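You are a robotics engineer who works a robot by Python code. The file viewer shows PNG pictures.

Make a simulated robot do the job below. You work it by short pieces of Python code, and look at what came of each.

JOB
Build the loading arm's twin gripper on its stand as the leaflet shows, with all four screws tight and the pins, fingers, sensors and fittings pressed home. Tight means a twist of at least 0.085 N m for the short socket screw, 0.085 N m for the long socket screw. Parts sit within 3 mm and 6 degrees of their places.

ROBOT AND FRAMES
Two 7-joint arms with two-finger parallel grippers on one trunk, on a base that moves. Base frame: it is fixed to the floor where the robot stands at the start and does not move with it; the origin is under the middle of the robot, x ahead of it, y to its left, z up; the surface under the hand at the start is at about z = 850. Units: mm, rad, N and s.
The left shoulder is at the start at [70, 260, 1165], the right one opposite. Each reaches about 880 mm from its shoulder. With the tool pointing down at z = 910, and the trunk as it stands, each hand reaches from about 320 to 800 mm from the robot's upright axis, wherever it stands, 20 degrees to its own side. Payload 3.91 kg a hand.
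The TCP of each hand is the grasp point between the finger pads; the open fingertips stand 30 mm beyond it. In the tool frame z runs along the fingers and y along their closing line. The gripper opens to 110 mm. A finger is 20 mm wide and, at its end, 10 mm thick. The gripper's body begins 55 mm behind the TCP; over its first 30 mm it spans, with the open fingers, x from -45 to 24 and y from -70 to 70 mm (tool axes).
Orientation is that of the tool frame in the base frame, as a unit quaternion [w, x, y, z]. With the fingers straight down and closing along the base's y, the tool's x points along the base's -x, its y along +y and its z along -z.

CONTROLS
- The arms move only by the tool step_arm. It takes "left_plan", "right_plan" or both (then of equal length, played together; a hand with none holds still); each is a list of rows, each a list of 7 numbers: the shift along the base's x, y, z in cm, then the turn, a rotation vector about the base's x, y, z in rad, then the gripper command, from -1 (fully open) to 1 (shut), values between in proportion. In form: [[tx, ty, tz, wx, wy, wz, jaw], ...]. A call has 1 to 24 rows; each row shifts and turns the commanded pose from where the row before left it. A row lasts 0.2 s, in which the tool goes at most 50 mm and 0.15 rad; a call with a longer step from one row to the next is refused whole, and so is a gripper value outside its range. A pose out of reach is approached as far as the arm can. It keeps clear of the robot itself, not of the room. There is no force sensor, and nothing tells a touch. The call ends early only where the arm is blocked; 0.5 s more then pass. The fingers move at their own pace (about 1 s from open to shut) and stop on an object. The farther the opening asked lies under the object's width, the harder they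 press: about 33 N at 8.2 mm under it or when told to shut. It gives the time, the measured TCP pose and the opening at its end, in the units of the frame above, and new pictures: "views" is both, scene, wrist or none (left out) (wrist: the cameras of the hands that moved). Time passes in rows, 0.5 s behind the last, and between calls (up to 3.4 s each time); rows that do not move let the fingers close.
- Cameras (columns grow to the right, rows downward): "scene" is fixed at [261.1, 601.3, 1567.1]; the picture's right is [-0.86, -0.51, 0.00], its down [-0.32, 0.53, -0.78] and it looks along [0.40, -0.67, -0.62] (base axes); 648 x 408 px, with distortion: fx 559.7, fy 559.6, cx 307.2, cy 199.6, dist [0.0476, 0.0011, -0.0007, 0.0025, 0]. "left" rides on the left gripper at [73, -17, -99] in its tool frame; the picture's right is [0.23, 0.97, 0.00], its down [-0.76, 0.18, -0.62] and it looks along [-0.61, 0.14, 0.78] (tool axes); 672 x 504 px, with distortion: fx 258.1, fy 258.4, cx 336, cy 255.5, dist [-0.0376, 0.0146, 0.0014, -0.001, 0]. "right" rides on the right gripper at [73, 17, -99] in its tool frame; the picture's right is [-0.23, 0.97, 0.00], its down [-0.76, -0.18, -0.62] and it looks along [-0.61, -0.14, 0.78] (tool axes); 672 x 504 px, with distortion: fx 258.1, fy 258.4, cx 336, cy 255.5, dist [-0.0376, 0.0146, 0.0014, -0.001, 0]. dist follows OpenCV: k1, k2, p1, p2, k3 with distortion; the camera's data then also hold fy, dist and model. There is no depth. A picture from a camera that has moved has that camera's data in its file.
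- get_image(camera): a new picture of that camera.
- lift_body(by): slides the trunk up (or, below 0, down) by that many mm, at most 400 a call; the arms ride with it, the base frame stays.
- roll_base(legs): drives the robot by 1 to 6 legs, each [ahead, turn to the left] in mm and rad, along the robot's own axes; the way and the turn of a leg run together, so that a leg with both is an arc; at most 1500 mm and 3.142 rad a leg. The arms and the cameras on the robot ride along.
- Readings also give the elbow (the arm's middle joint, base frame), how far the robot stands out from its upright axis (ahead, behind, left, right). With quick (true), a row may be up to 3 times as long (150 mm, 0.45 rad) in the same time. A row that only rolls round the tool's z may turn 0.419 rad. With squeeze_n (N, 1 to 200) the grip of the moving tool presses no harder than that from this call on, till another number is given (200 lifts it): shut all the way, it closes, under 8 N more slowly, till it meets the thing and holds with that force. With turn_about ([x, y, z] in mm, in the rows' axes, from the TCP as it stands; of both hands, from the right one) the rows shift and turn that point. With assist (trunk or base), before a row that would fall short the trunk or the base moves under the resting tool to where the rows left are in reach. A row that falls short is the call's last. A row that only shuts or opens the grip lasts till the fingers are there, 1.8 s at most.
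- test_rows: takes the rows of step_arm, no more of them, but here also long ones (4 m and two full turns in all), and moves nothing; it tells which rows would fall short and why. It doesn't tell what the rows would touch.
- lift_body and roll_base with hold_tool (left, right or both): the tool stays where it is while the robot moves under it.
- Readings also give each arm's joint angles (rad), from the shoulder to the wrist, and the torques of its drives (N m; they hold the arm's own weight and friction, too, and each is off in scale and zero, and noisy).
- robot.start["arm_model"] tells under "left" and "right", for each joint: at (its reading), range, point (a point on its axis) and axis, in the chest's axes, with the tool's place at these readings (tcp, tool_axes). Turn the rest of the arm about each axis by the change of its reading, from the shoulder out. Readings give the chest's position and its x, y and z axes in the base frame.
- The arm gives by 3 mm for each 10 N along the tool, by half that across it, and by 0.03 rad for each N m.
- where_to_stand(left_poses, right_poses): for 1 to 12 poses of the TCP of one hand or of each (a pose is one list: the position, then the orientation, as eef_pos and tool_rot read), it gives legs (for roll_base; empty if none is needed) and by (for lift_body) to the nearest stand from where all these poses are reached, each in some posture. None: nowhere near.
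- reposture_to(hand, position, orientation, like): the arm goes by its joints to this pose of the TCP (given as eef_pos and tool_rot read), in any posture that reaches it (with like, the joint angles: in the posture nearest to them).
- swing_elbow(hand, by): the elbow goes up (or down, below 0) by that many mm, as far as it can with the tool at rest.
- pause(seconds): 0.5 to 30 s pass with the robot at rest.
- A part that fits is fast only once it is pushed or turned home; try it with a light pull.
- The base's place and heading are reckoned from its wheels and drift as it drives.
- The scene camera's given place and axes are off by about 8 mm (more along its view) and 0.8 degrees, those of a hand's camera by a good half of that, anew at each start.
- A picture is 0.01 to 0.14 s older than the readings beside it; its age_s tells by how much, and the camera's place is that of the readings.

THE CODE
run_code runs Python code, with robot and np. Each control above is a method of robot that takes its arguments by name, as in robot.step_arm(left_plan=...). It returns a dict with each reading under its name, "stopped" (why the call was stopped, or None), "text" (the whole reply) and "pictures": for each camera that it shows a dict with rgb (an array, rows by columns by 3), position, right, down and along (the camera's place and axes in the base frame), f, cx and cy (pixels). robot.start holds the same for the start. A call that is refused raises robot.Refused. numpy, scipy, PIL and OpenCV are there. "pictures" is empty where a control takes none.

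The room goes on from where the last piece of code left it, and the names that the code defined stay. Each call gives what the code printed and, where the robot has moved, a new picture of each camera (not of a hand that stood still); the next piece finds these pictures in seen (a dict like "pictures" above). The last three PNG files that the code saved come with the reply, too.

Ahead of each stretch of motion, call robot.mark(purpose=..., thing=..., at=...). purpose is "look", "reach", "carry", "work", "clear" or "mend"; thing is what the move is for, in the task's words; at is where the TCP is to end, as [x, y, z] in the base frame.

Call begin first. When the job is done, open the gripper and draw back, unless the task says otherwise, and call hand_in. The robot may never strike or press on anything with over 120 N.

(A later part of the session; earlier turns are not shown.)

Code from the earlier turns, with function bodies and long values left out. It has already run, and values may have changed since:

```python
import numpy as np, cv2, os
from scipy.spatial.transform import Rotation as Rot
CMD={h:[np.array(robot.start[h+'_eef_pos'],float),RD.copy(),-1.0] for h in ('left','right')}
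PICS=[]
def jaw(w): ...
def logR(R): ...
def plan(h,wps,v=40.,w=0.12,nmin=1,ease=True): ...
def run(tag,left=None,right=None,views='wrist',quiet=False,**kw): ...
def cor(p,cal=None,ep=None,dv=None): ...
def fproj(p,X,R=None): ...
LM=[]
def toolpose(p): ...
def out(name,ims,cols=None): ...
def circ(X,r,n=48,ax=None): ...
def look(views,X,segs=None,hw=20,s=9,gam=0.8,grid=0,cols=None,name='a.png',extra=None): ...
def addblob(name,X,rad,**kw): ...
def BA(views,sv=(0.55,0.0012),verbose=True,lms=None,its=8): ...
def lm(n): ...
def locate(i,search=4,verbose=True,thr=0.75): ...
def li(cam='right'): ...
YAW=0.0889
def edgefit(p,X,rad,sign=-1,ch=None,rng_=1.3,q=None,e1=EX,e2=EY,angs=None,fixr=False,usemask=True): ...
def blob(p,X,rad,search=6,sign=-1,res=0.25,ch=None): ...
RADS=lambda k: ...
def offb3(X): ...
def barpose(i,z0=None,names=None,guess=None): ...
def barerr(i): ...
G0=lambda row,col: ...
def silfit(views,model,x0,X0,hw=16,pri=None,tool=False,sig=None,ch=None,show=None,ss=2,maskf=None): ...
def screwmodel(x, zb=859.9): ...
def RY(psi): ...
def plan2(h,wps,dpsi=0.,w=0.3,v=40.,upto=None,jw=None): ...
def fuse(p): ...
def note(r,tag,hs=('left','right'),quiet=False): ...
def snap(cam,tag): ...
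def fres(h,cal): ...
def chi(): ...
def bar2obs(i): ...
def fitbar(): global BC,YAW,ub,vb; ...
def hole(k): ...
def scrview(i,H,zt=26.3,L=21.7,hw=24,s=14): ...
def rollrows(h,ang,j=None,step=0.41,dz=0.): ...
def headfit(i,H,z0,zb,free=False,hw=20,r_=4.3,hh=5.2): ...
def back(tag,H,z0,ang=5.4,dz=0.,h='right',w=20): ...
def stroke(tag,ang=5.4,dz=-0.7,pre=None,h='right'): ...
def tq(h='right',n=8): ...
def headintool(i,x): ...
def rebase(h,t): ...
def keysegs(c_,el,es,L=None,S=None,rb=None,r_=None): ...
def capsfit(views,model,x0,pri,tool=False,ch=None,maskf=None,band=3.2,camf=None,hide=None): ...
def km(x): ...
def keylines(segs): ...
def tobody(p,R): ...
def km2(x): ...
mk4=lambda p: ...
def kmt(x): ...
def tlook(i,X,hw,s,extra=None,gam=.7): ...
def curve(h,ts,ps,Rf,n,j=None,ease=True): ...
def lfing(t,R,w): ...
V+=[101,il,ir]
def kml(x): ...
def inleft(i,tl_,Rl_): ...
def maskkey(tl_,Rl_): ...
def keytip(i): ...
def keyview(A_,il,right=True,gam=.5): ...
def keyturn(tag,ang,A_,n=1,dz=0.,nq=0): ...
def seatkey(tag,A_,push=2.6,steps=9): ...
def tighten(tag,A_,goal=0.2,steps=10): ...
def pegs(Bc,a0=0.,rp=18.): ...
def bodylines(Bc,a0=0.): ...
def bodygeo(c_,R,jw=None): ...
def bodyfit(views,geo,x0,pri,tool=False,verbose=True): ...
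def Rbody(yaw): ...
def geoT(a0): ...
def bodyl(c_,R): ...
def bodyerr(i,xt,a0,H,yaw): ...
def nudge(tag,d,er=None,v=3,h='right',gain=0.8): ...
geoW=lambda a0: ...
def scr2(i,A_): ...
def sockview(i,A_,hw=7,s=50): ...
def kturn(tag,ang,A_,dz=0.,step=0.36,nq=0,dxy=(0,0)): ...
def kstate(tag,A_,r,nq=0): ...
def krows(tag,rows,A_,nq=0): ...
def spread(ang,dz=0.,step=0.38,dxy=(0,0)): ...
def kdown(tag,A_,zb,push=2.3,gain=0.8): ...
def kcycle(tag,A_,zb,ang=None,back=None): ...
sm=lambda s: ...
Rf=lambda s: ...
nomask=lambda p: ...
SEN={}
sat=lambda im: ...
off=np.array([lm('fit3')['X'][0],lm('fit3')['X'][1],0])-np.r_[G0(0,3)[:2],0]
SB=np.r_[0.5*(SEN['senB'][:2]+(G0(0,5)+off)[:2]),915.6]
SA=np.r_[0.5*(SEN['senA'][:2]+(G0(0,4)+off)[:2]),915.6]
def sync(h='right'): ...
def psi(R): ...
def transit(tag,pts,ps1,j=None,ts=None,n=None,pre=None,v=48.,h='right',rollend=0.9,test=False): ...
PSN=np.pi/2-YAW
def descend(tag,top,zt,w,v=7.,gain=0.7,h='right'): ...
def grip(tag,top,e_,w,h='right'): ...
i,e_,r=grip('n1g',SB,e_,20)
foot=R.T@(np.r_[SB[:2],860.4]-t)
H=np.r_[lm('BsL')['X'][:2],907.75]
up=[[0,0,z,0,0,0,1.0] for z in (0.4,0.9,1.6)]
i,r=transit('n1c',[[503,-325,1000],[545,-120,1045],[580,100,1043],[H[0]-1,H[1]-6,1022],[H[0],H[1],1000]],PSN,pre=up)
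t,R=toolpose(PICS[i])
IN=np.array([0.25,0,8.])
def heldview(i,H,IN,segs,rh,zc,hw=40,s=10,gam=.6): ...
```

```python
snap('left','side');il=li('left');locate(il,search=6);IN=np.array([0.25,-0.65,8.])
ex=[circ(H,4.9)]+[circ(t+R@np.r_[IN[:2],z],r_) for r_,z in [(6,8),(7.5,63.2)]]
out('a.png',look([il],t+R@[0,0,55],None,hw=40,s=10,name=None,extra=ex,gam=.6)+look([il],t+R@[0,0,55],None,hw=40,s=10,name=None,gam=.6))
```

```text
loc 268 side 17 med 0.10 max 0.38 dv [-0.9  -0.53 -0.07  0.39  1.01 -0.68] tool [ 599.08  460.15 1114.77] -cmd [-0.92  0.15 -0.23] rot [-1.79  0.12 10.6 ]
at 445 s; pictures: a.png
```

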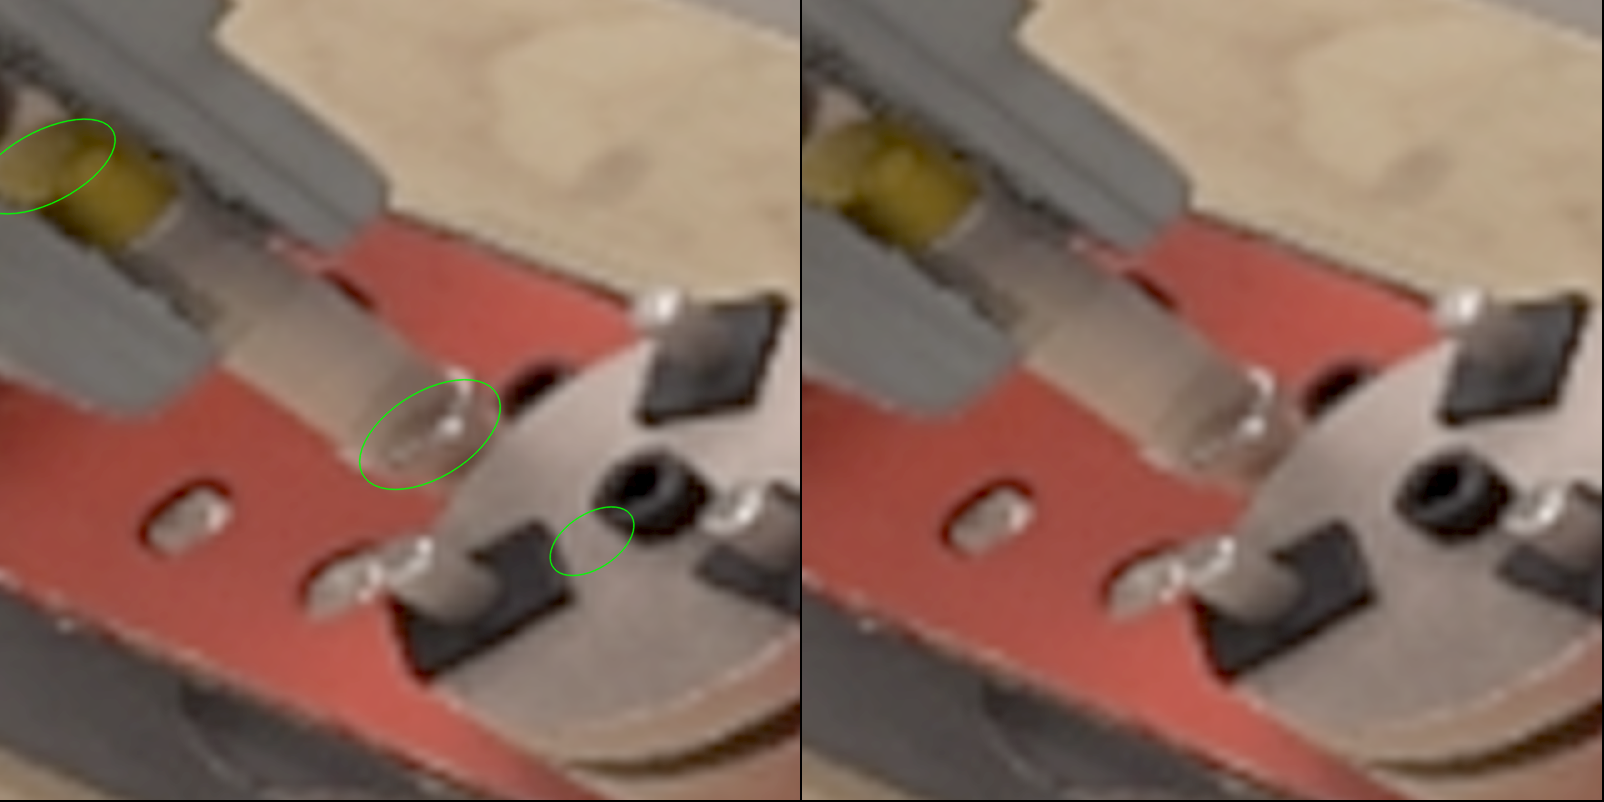

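```python
def aimerr(i,H,P):
    t,R=toolpose(PICS[i]);d=H-(t+R@P);print('  to go',d,'tilt',(1e3*R[:2,2]).round(1));return d,t,R
def lower(tag,H,P,zabove,gain=0.7,v=5.,h='right'):
    i=li(h);d,t,R=aimerr(i,H,P);er=logR(RY(psi(R))@R.T)*gain;Rn=Rot.from_rotvec(er).as_matrix()@CMD[h][1];p0=CMD[h][0].copy()
    sh=np.cross(er,R@P);dxy=np.r_[d[:2]*gain-sh[:2],0];dz=d[2]+zabove
    r=run(tag,**{h:plan(h,[(p0+dxy+[0,0,dz*.35],Rn,None,v*.7),(p0+dxy+[0,0,dz],None,None,v)],ease=False,nmin=2)},quiet=True);i=li(h);locate(i);d,t,R=aimerr(i,H,P);print('  tq',r[h+'_joint torques'],r[h+'_width']);return i,d,r
PN=np.r_[IN[:2],63.2]
i,d,r=lower('n1d',H,PN,11.5)
out('a.png',heldview(i,H,IN,[(6,8),(7.5,63.2),(4.6,72)],4.9,60,hw=30,s=13))
```

```text
to go [ -0.77  -0.59 -29.08] tilt [-1.6 -1.5]
loc 269 n1d 13 med 0.11 max 0.18 dv [-0.37  0.09  0.14 -0.27  0.91  0.61] tool [587.53 161.5  983.41] -cmd [-0.74  0.55  0.99] rot [-2.43  3.12  0.62]
  to go [  0.85   0.33 -12.46] tilt [-2.  -1.3]
  tq [23.54, 4.58, 6.54, -1.75, 0.05, 0.01, -0.19] 10.6
at 446 s; pictures: scene, right, a.png
```

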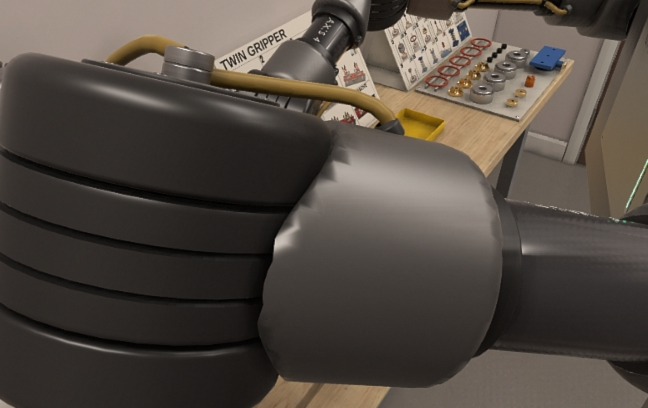

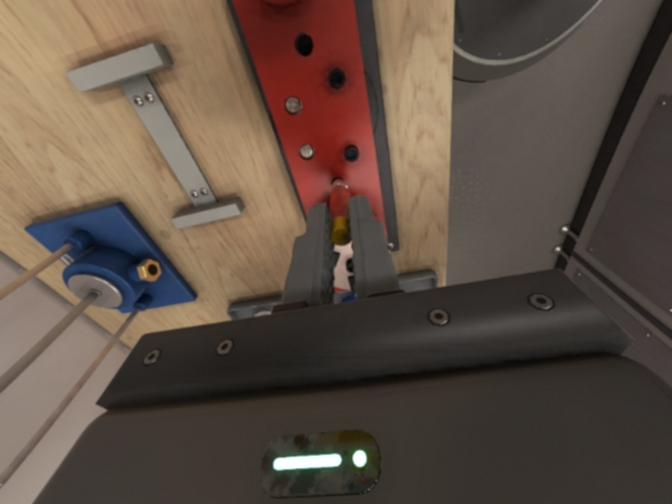

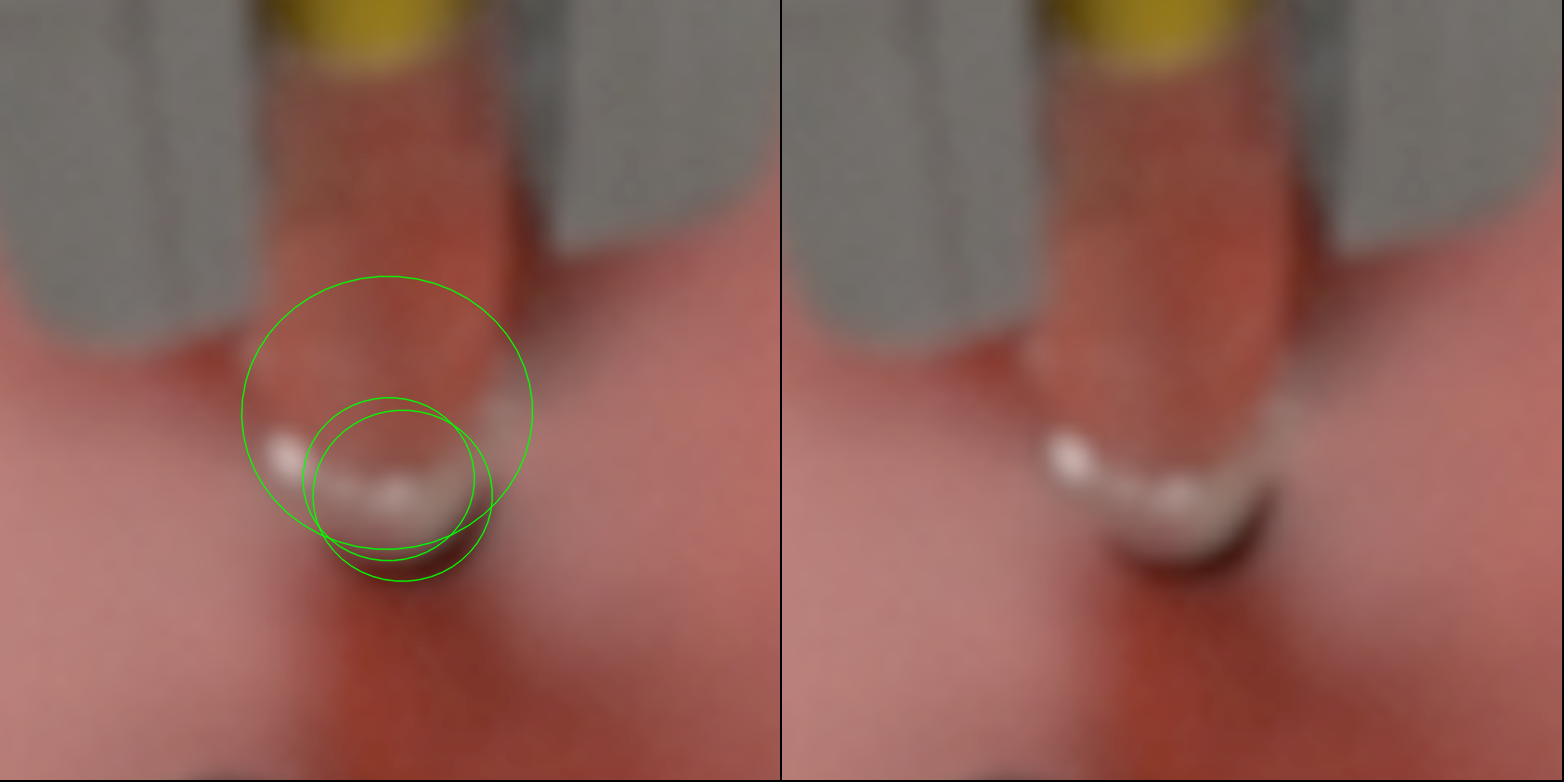

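```python
i,d,r=lower('n1e',H,PN,5.0,gain=0.55,v=2.2)
out('a.png',heldview(i,H,IN,[(6,8),(7.5,63.2),(4.6,72)],4.9,60,hw=30,s=13))
```

```text
to go [  0.85   0.33 -12.46] tilt [-2.  -1.3]
loc 270 n1e 11 med 0.13 max 0.18 dv [-0.08 -0.47  0.26 -0.69  0.99 -0.68] tool [589.15 161.53 975.62] -cmd [0.47 0.44 0.66] rot [-1.74  5.    0.59]
  to go [-0.71  0.21 -4.67] tilt [-2.8  0.1]
  tq [23.83, 4.4, 6.25, -2.02, -0.24, -0.09, -0.24] 10.6
at 447 s; pictures: scene, right, a.png
```

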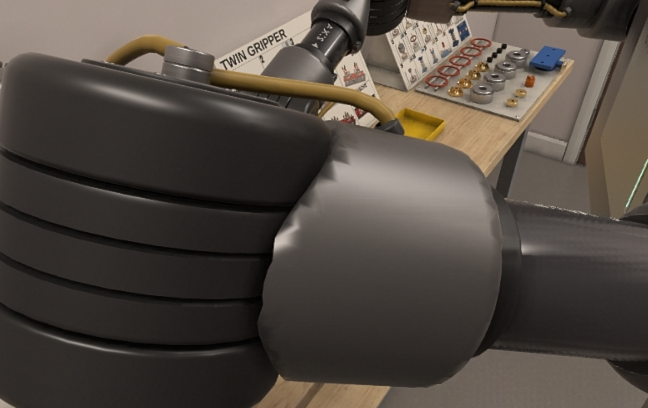

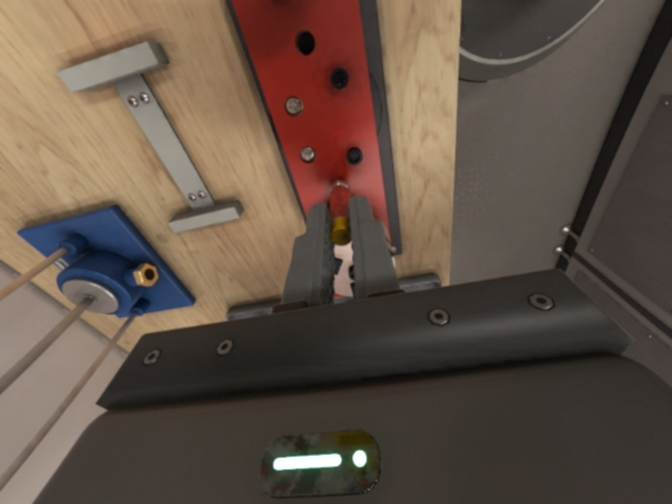

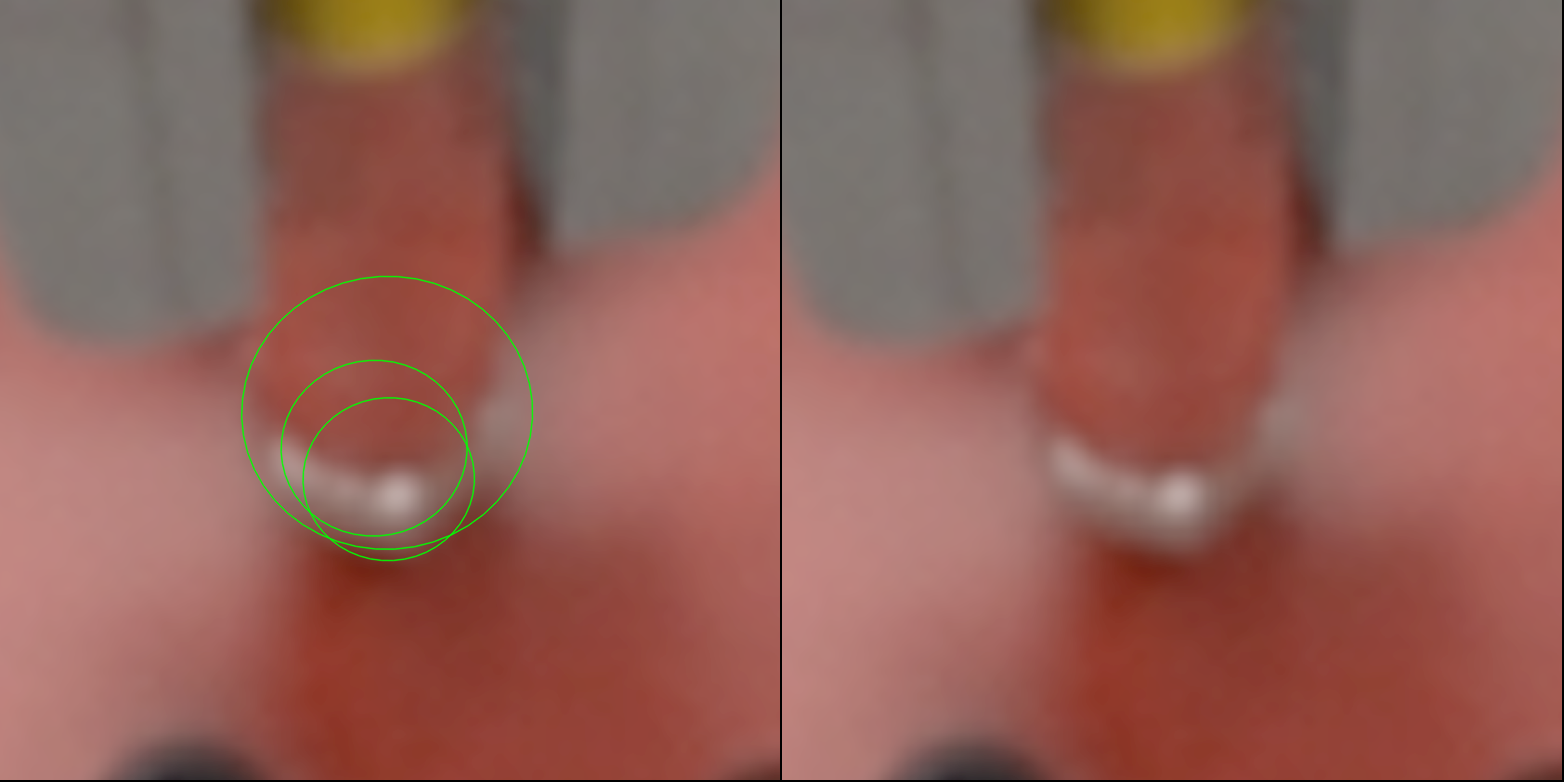

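```python
robot.mark(purpose='work',thing='sensor (press home)',at=[float(H[0]),float(H[1]),971.])
def press(tag,dz,H,P,dxy=(0,0),v=2.5,h='right'):
    p0=CMD[h][0].copy();r=run(tag,**{h:plan(h,[(p0+[dxy[0],dxy[1],dz],None,None,v)],ease=False)},quiet=True);i=li(h);t,R=locate(i,verbose=False)
    d=H-(t+R@P);print(tag,'n',sum(i in l['obs'] for l in LM),'to go',d,'t-cmd',t-CMD[h][0],'tilt',(1e3*R[:2,2]).round(1),'tq',r[h+'_joint torques'][:4],r[h+'_width'],r['stopped'] or '');return i,d,r
i,d,r=press('n1p',-7.5,H,PN,(-0.3,0.1))
i,d,r=press('n1q',-6,H,PN)
out('a.png',heldview(i,H,IN,[(6,8),(6,17),(7.5,63.2)],4.9,40,hw=40,s=10))
```

```text
n1p n 11 to go [-0.68 -0.14 -0.04] t-cmd [0.4  0.55 3.52] tilt [2.6 2.2] tq [20.85, 3.83, 5.28, -1.46] 10.6 
n1q n 10 to go [-0.9  -0.27 -0.04] t-cmd [0.39 0.49 9.52] tilt [6.3 5.3] tq [13.74, 1.92, 1.37, 0.06] 10.6
at 449 s; pictures: scene, right, a.png
```

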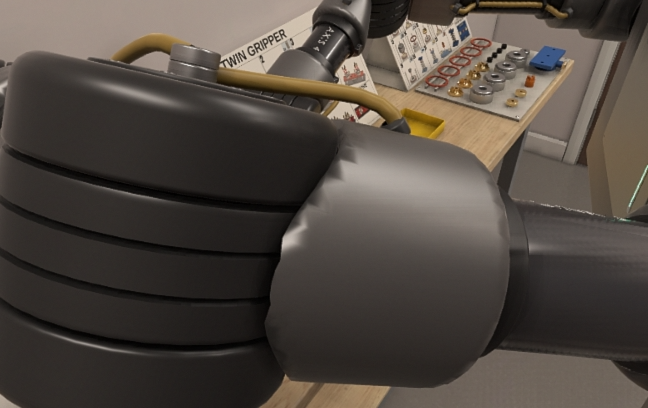

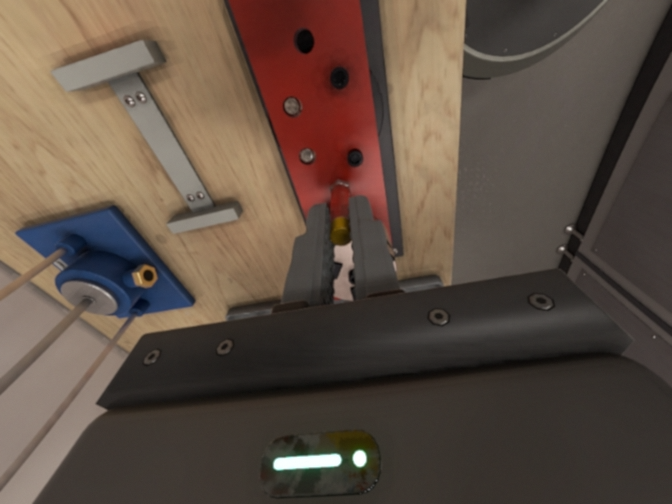

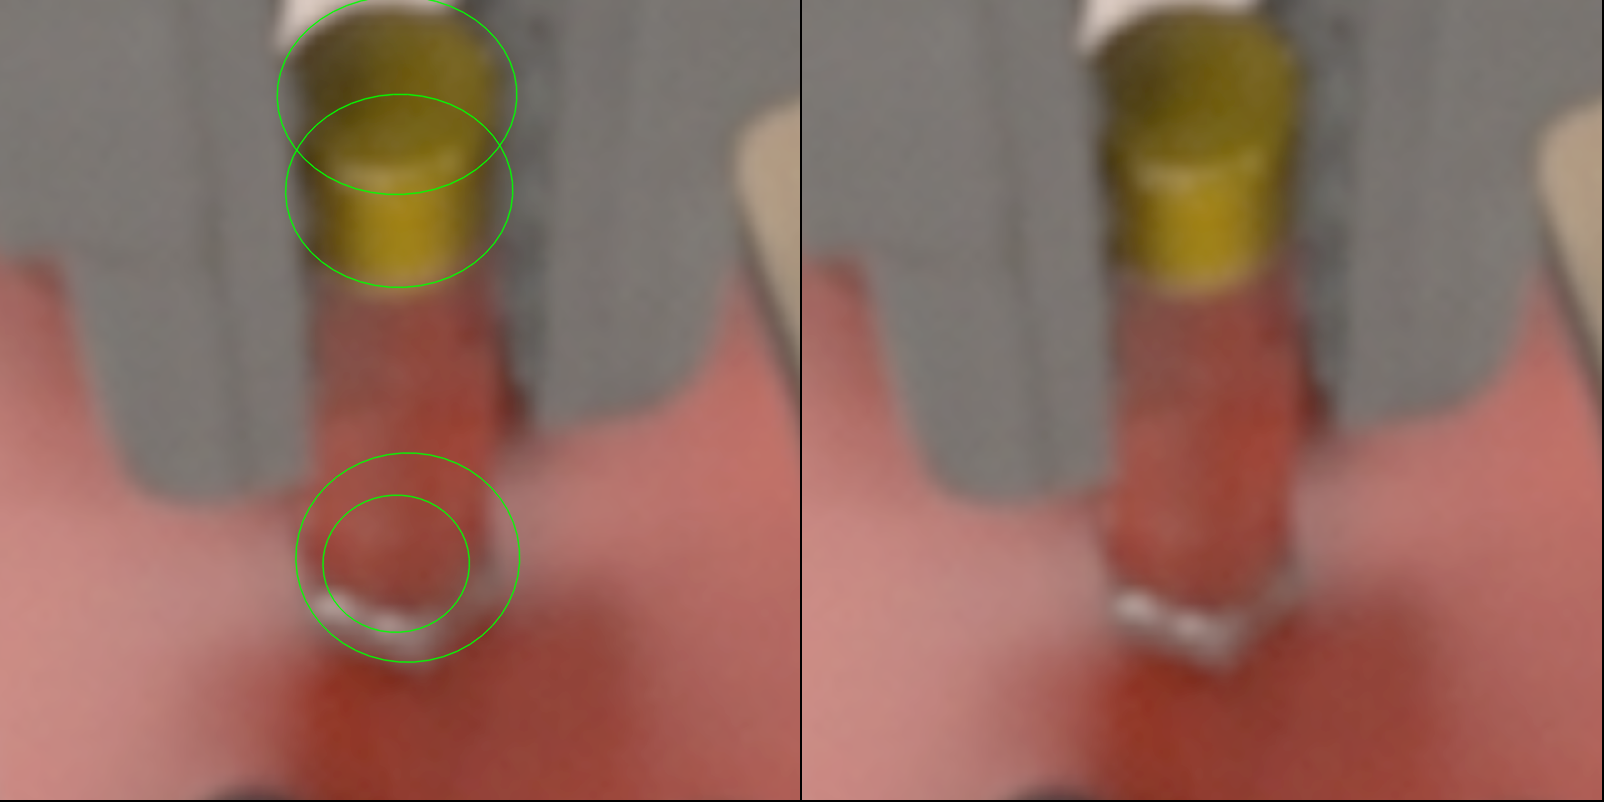

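```python
i,d,r=press('n1t',8.8+1.7,H,PN,v=4)
out('a.png',heldview(i,H,IN,[(6,8),(6,17),(7.5,63.2)],4.9,40,hw=40,s=10))
```

```text
n1t n 10 to go [-0.93 -0.33 -0.04] t-cmd [ 0.51  0.57 -0.98] tilt [4.8 4.9] tq [25.11, 3.9, 7.45, -1.68] 10.6
at 450 s; pictures: scene, a.png
```

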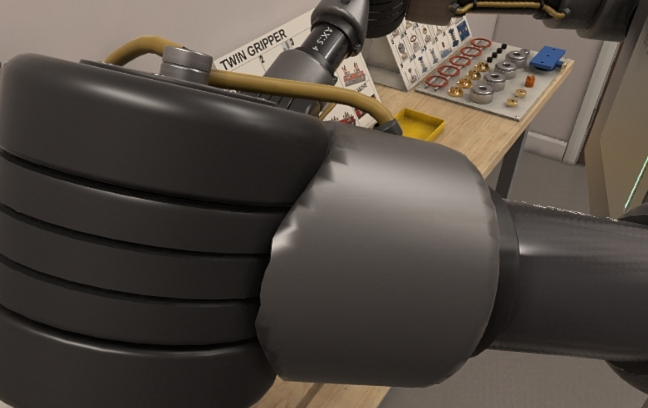

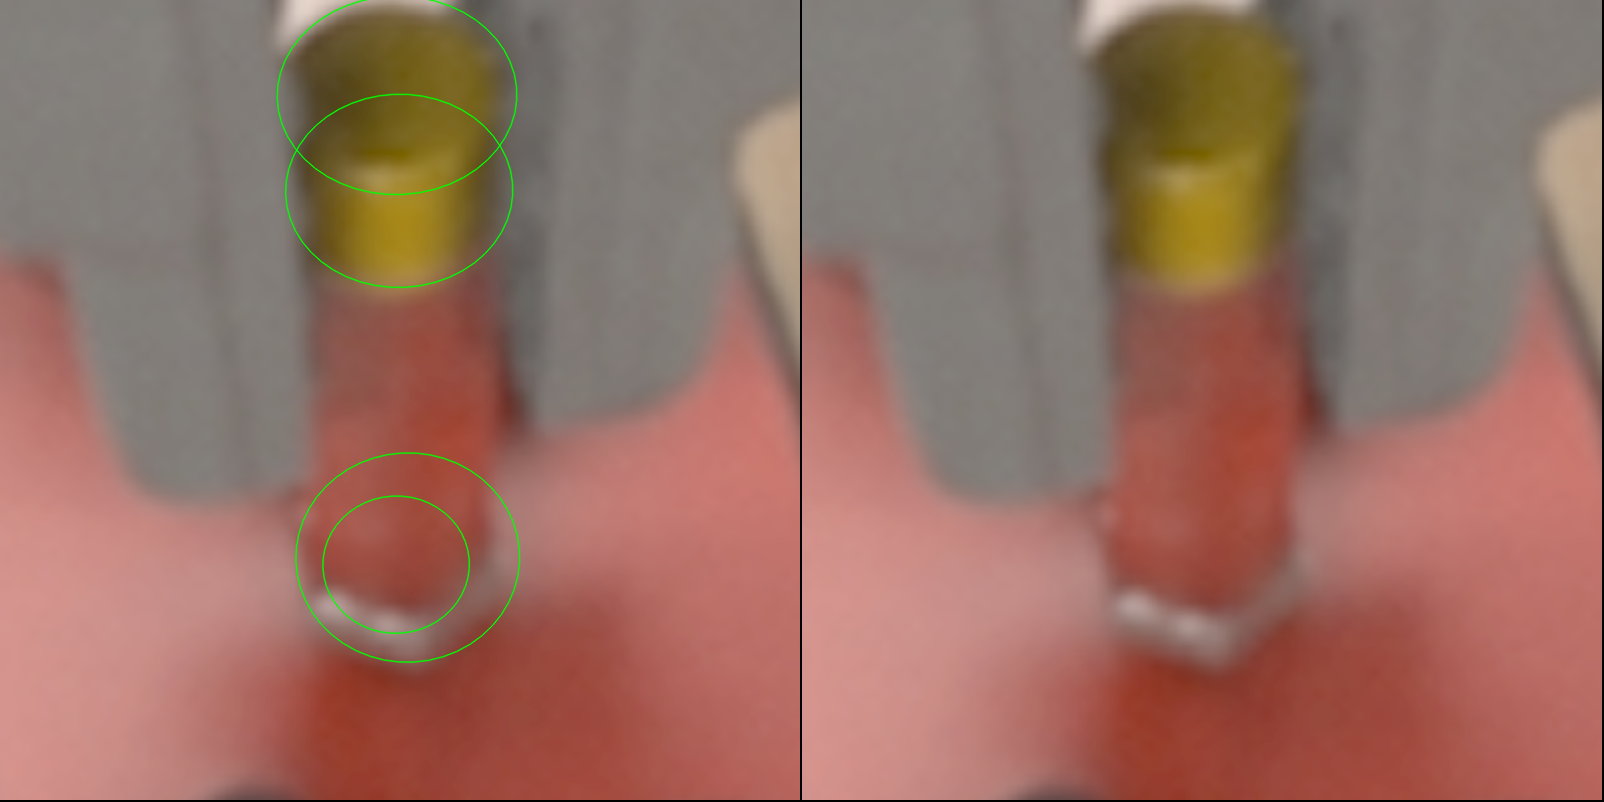

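```python
lm('BsL')['until']=268
def release(tag,w,rise,thing,h='right'):
    t,R=toolpose(PICS[li(h)]);robot.mark(purpose='clear',thing=thing,at=[float(t[0]),float(t[1]),float(t[2]+rise)])
    j=jaw(w);r=run(tag,**{h:[[0,0,0,0,0,0,j]]+[[0,0,rise*k/10,0,0,0,j] for k in (.25,.45,.3)]},quiet=True);i=li(h);locate(i);return i,r
i,r=release('n1r',26,32,'sensor')
md=lambda x:[(np.r_[x[:2],x[2]-9.3],x[:3],5.8)]
print(silfit([i],md,np.r_[H[:2],963.],np.r_[H[:2],959],hw=34,pri=np.array([.2,.2,3]),ch=sat))
out('b.png',look([i],H+[0,0,28],[(7.5,907.8,910.5),(6,953.7,963)],hw=50,s=8,name=None,gam=.7))
t,R=sync()
robot.mark(purpose='reach',thing='second sensor',at=[float(SA[0]),float(SA[1]),923.6])
i,r=transit('n2a',[[572,40,1008],[520,-220,990],SA+[0,0,37]],PSN,j=jaw(26))
t,R=toolpose(PICS[i]);print('top in tool',R.T@(SA-t))
out('a.png',look([i],SA-[0,0,25],[(7.5,860.4,863),(6,906.5,915.6)],hw=60,s=7,name=None,gam=.7))
```

```text
loc 274 n1r 12 med 0.09 max 0.31 dv [-0.28 -0.37 -0.01 -0.74  0.08  0.29] tool [ 586.82  162.02 1004.31] -cmd [-1.55  0.83  0.34] rot [ 2.4  -1.84 -0.38]
(array([587.43, 154.59, 976.58]), np.float64(6.62))
right max step 5.44 0.0
n2a right cmd [ 503.7 -292.2  952.6] d [ 0.8 -1.1  0.4] dr(mrad) [ 3. -0. -1.] w 25.9 q [ 1.7   1.11 -2.16  2.35 -1.18 -0.29  1.46] camd [ 0.24 -2.66  1.1 ]
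loc 275 n2a 8 med 0.08 max 1.06 dv [-0.06  0.44 -0.6   0.46  0.95  0.5 ] tool [ 504.14 -293.45  952.9 ] -cmd [ 0.48 -1.22  0.3 ] rot [ 3.21 -0.94  0.93]
top in tool [-1.05  0.61 37.3 ]
at 454 s; pictures: scene, right, b.png, a.png
```

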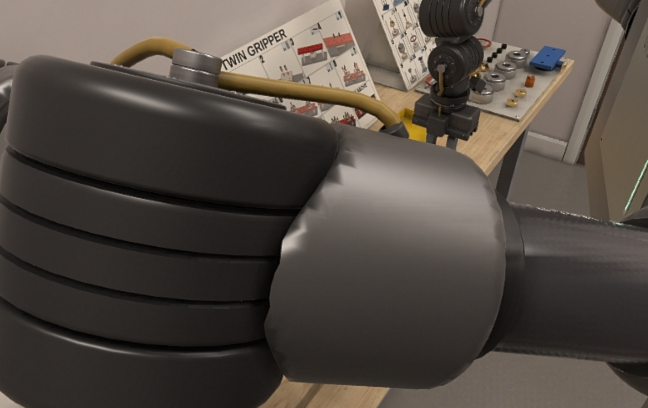

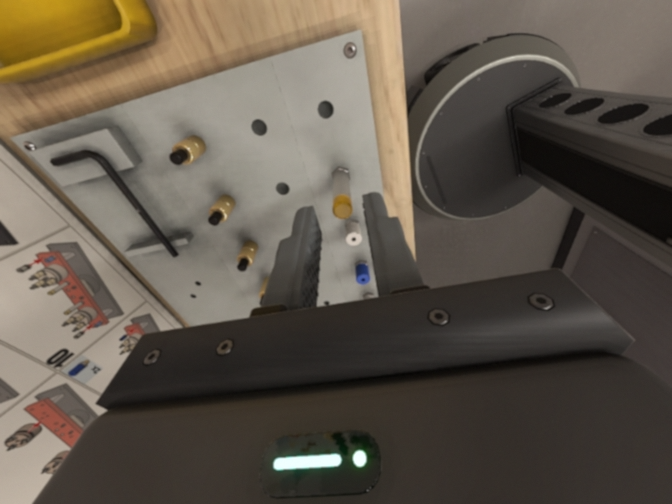

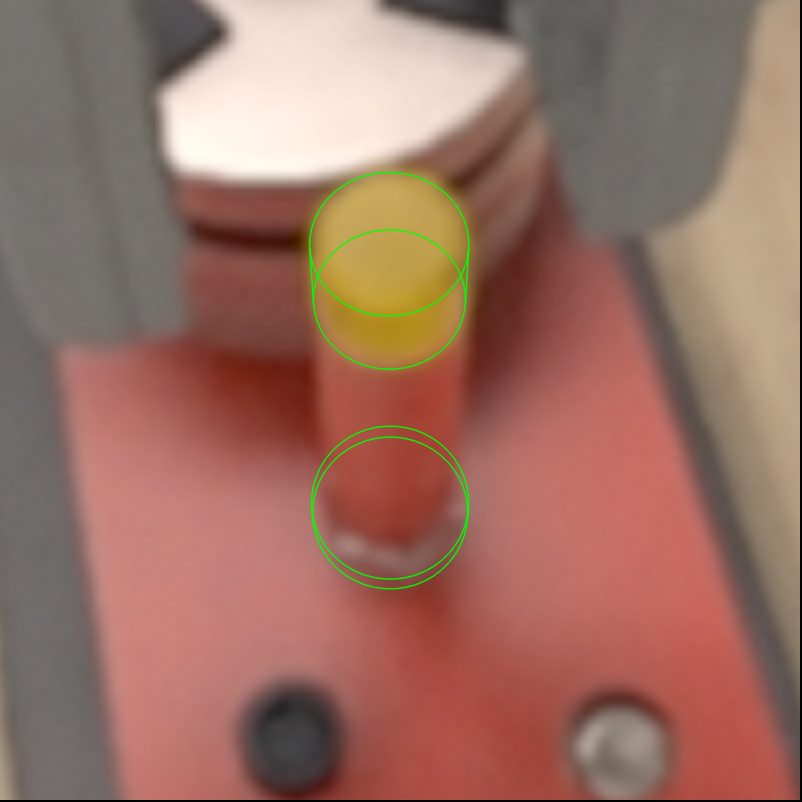

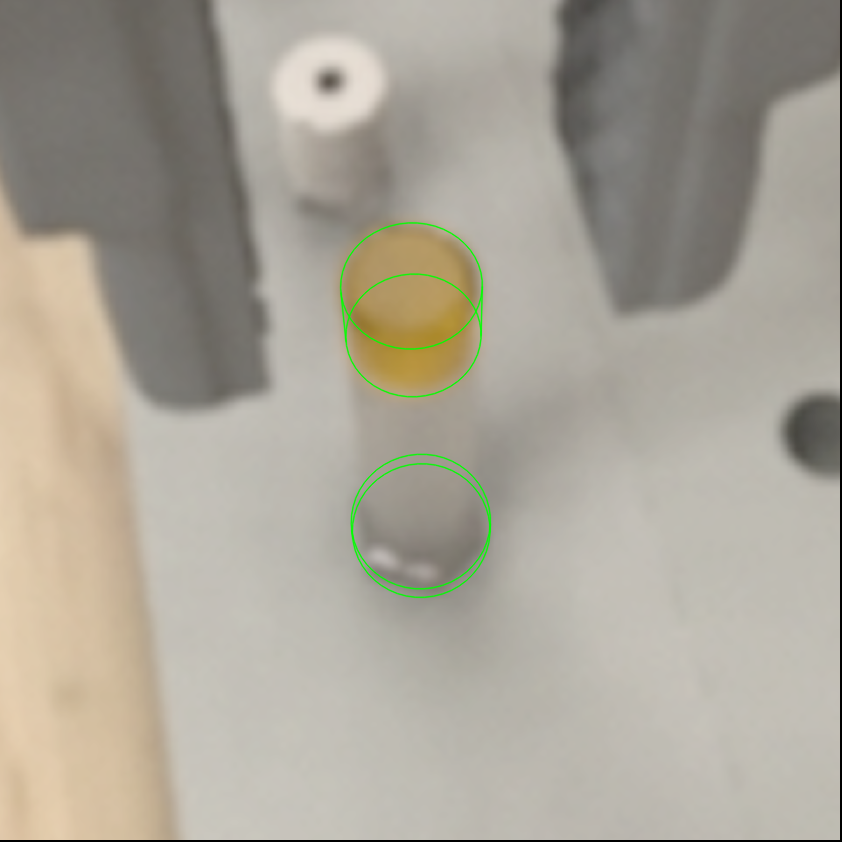

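```python
def addpocket(nm,X,rad,since,views):
    l=addblob(nm,X,rad,since=since) if not any(l_.get('name')==nm for l_ in LM) else lm(nm)
    for k in views:
        if k<since: continue
        u=blob(PICS[k],l['X'],rad,4)
        if u is not None: l['obs'][k]=u
    print(nm,{k:(u-fproj(cor(PICS[k]),l['X'])[0]).round(1).tolist() for k,u in l['obs'].items()})
    return l
for k in (264,265,266,267,274,275):
    if k not in V: V.append(k)
vs=[k for k in V if k>=154 and PICS[k]['cam']=='right']
addpocket('holePinA',G0(1,4)+[0,-.8,0.5],4.7,110,vs);addpocket('holePinB',None,4.7,18,vs)
addpocket('pk2',G0(1,2)+[0,-.8,0.5],2.6,157,vs);addpocket('pk3',G0(1,3)+[0,-.8,0.5],2.6,165,vs)
BA(V,sv=(.45,.001),verbose=[275])
for nm in ('holePinA','holePinB','pk2','pk3'): print(nm,lm(nm)['X'],lm(nm).get('sd'))
e_=descend('n2b',SA,8,19)
i,e_,r=grip('n2g',SA,e_,19);t,R=toolpose(PICS[i])
out('a.png',look([i],SA-[0,0,35],[(7.5,860.4,863),(6,906.5,915.6)],hw=60,s=7,name=None,gam=.7))
```

```text
holePinA {162: [0.0, 0.6], 163: [0.2, 0.8], 164: [0.1, 0.6], 260: [0.7, 0.5], 262: [0.8, 0.7], 263: [0.5, 0.4], 275: [0.1, 0.4]}
holePinB {19: [0.1, 0.2], 28: [0.2, -0.1], 29: [-0.1, -0.0], 96: [0.0, 0.0], 97: [1.1, -0.6], 98: [0.3, -0.6], 208: [-0.2, 0.3], 212: [-0.3, 0.3], 213: [-0.3, 0.2], 216: [-0.2, 0.4], 217: [-0.2, 0.2], 219: [-0.2, 0.3], 220: [-0.2, 0.2], 223: [-0.2, 0.3], 224: [-0.2, 0.3], 226: [-0.2, 0.2], 227: [-0.3, 0.2], 229: [-0.2, 0.3], 230: [-0.3, 0.2], 239: [-0.1, 0.1], 260: [0.0, -0.0], 262: [0.0, 0.0], 263: [-0.1, -0.0], 264: [-0.5, 0.1], 265: [-0.5, 0.2], 266: [-0.6, 0.2], 275: [-0.2, 0.2]}
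pk2 {263: [1.0, -0.2]}
pk3 {260: [1.3, -0.2], 262: [1.5, -0.2], 263: [1.2, -0.2]}
left [ 4.34 -2.35 11.92 -4.04  4.78  0.19] sd [0.14 0.16 0.22 0.67 0.54 0.51]
right [-2.49  2.    1.22  3.16 -1.38  1.68] sd [0.08 0.11 0.15 0.31 0.28 0.31]
scene [-3.47  7.87 -9.9  -7.87 -3.92 10.83] sd [0.9  0.88 0.55 0.85 0.87 0.63]
{0: array([-0.24,  2.9 ,  4.24])} {'bar': 877.82, 'body': 896.54, 'wood': 849.79, 'fit': 881.64, 'fl': 895.91, 'bar2': 907.71}
275 right n2a 9 med 0.06 max 0.27 [ 0.05  0.42 -0.49  0.15  1.11  0.69]
holePinA [ 550.54 -296.45  860.57] [0.11 0.12 0.23]
holePinB [ 546.37 -342.25  860.49] [0.12 0.12 0.22]
pk2 [ 559.51 -204.84  860.4 ] None
pk3 [ 554.63 -250.7   860.57] [0.38 0.59 0.71]
loc 276 n2b 6 med 0.06 max 0.20 dv [ 0.55  0.31 -0.17  0.07  0.47  0.5 ] tool [ 504.58 -293.49  923.75] -cmd [ 1.32 -2.14  0.53] rot [ 4.98 -2.18  1.47]
top in tool [-1.14  1.05  8.15]
loc 277 n2g 5 med 0.12 max 0.38 dv [-0.06  0.13  0.15  0.25 -0.18  1.71] tool [ 503.95 -292.57  923.5 ] -cmd [ 1.41 -1.29  0.28] rot [1.07 7.   0.66]
gripped, top in tool [-0.32  0.26  7.9 ] w 10.8
at 457 s; pictures: scene, right, a.png
```

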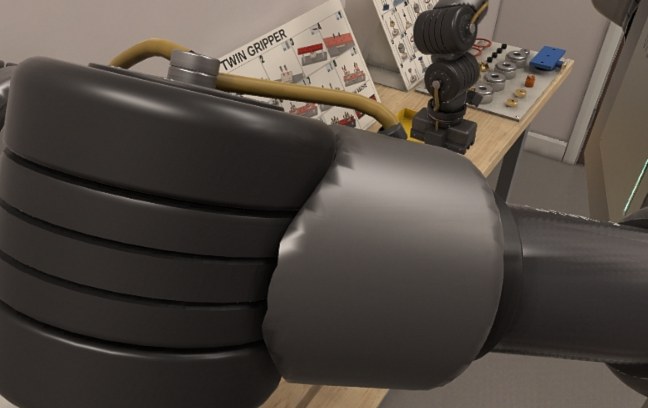

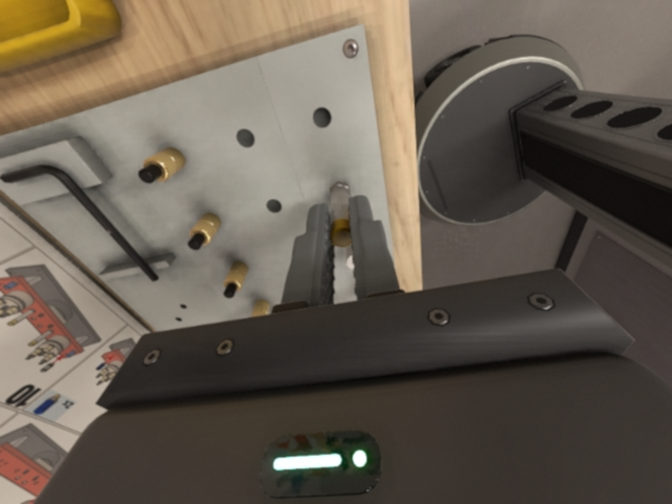

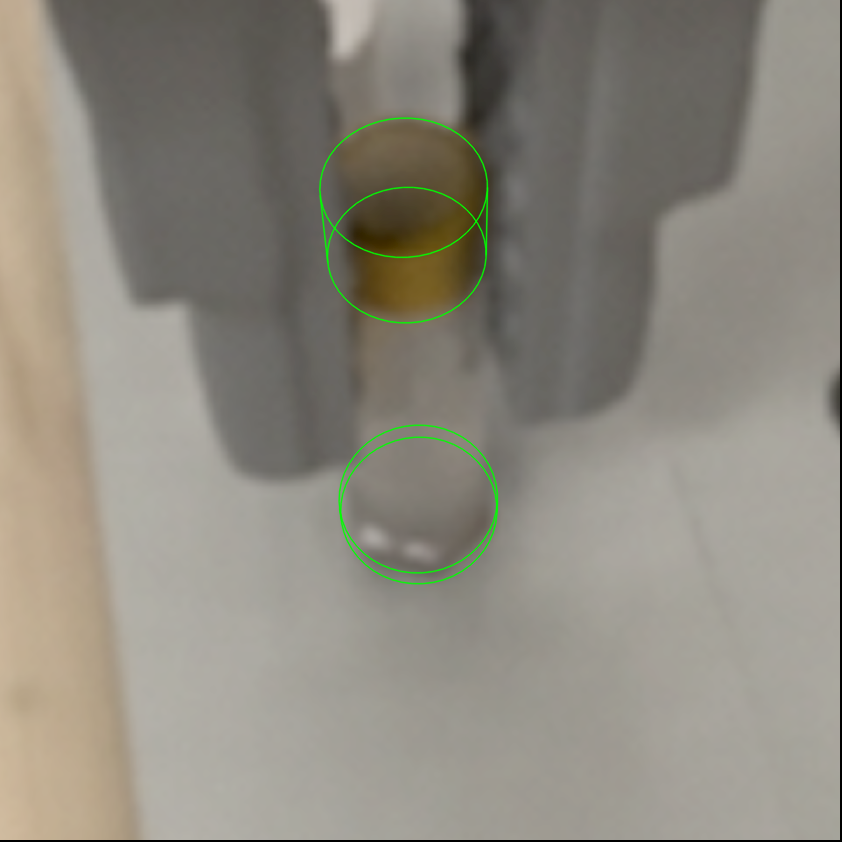

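```python
IN=np.array([-0.3,0.1,7.9]);PN=np.r_[IN[:2],63.1]
H=np.r_[lm('BsR')['X'][:2],907.75];print(H,hole('sR'))
robot.mark(purpose='carry',thing='second sensor',at=[float(H[0]),float(H[1]),971.])
t,R=sync()
i,r=transit('n2c',[[506,-280,1000],[540,-110,1043],[577,55,1042],[H[0],H[1]-2,1022],[H[0],H[1],995]],PSN,pre=up)
lm('BsR')['until']=i
d,t,R=aimerr(i,H,PN)
out('a.png',heldview(i,H,IN,[(6,8),(7.5,63.1),(4.6,72)],4.9,60))
```

```text
[581.76  81.8  907.75] [581.73  81.64 907.78]
right max step 5.9 0.0
n2c right cmd [581.8  81.8 995. ] d [1.7 0.1 1.9] dr(mrad) [-2. -4. -1.] w 10.7 q [ 1.71  0.05 -1.95  1.66 -1.19  0.1   1.91] camd [1.83 0.31 2.4 ]
loc 278 n2c 24 med 0.10 max 0.32 dv [-0.01  0.24 -0.53  0.5   0.74 -0.19] tool [583.6   82.2  996.61] -cmd [1.84 0.4  1.61] rot [-1.29 -2.89 -0.14]
  to go [ -1.95  -0.63 -25.76] tilt [ 2.9 -1.3]
at 460 s; pictures: scene, right, a.png
```

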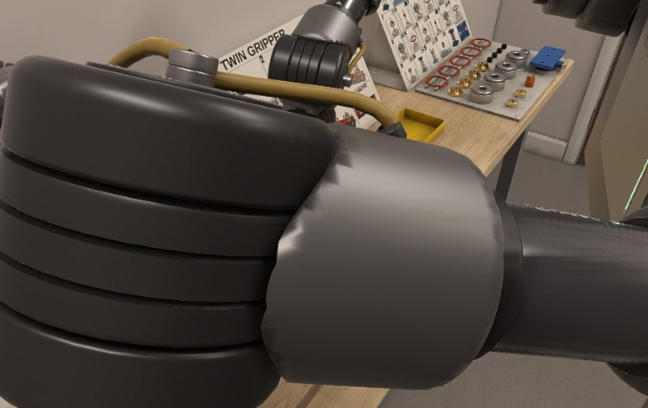

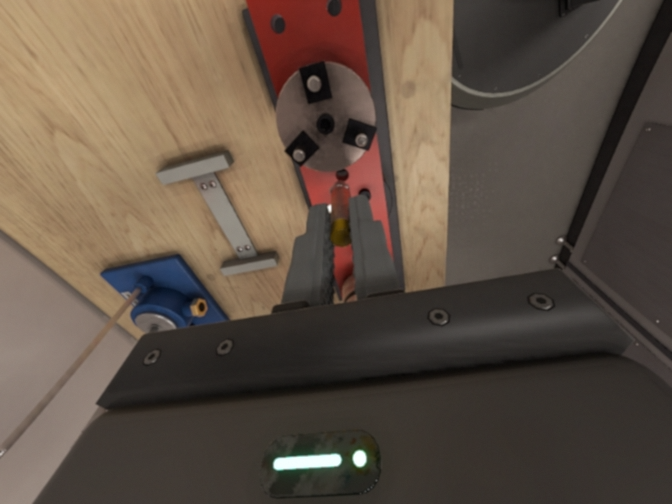

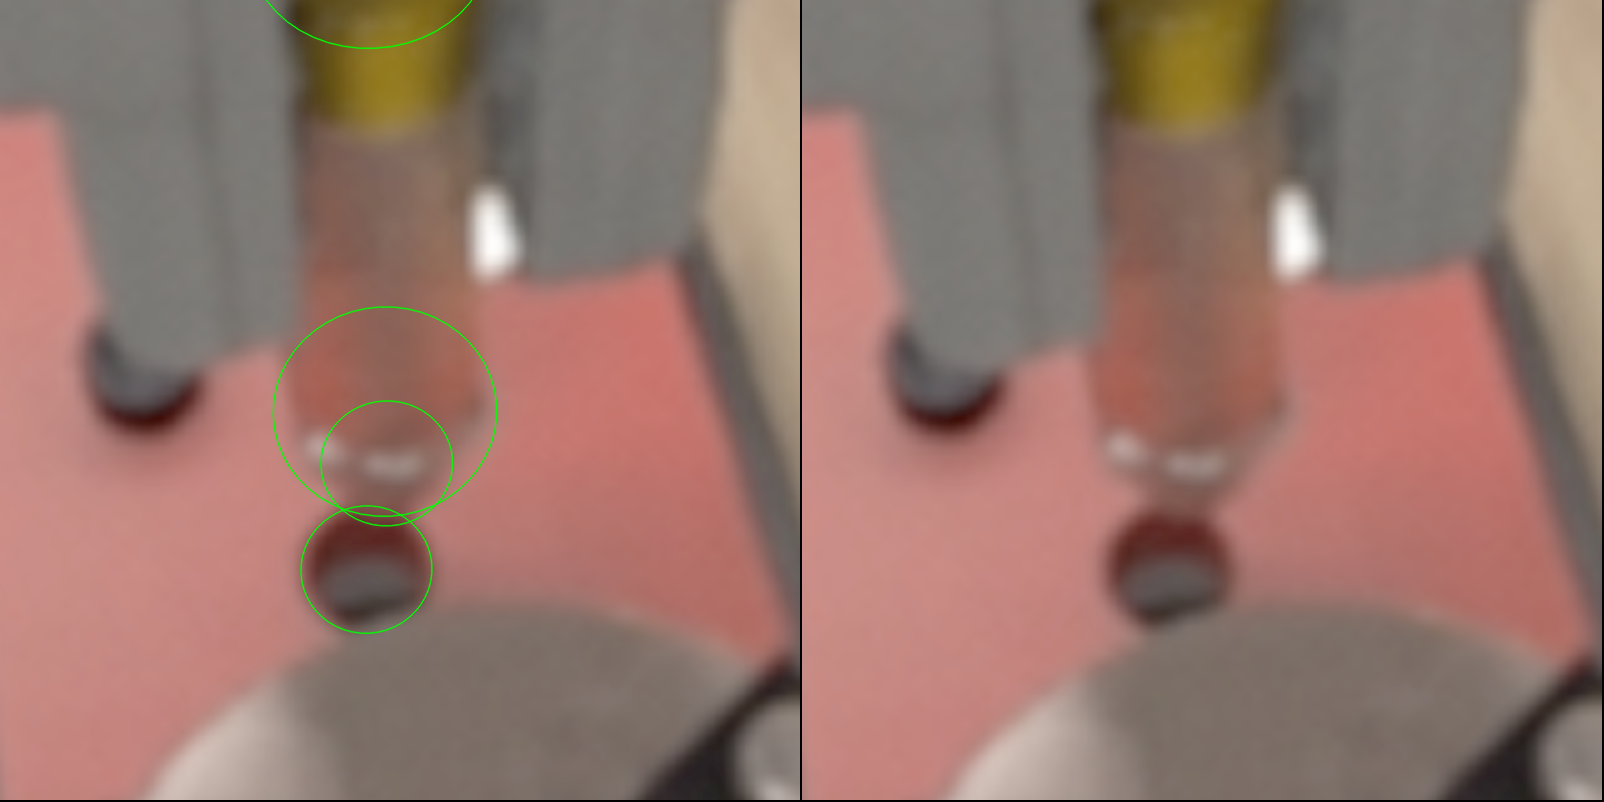

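```python
i,d,r=lower('n2d',H,PN,11.0,gain=0.7)
i,d,r=lower('n2e',H,PN,5.0,gain=0.5,v=2.2)
t,R=toolpose(PICS[i]);print(t-CMD['right'][0])
out('a.png',heldview(i,H,IN,[(6,8),(7.5,63.1),(4.6,72)],4.9,60,hw=30,s=13))
```

```text
to go [ -1.95  -0.63 -25.76] tilt [ 2.9 -1.3]
loc 279 n2d 23 med 0.12 max 0.36 dv [ 0.28 -0.04 -0.78  0.26  1.25  0.04] tool [582.59  81.9  980.25] -cmd [2.07 0.59 0.01] rot [-2.31 -5.07 -0.52]
  to go [-0.95 -0.32 -9.4 ] tilt [ 3.  -1.4]
  tq [22.92, 4.03, 6.91, -0.96, -0.02, 0.0, -0.1] 10.7
  to go [-0.95 -0.32 -9.4 ] tilt [ 3.  -1.4]
loc 280 n2e 23 med 0.09 max 0.42 dv [ 0.61 -0.19  0.33  0.24  0.5  -0.71] tool [580.9   81.   976.08] -cmd [ 0.75 -0.1   0.24] rot [-0.78 -9.65 -0.59]
  to go [ 0.55  0.44 -5.23] tilt [6.1 0.8]
  tq [22.37, 3.79, 6.31, -0.35, -0.08, 0.27, -0.1] 10.7
[ 0.75 -0.1   0.24]
at 463 s; pictures: scene, right, a.png
```

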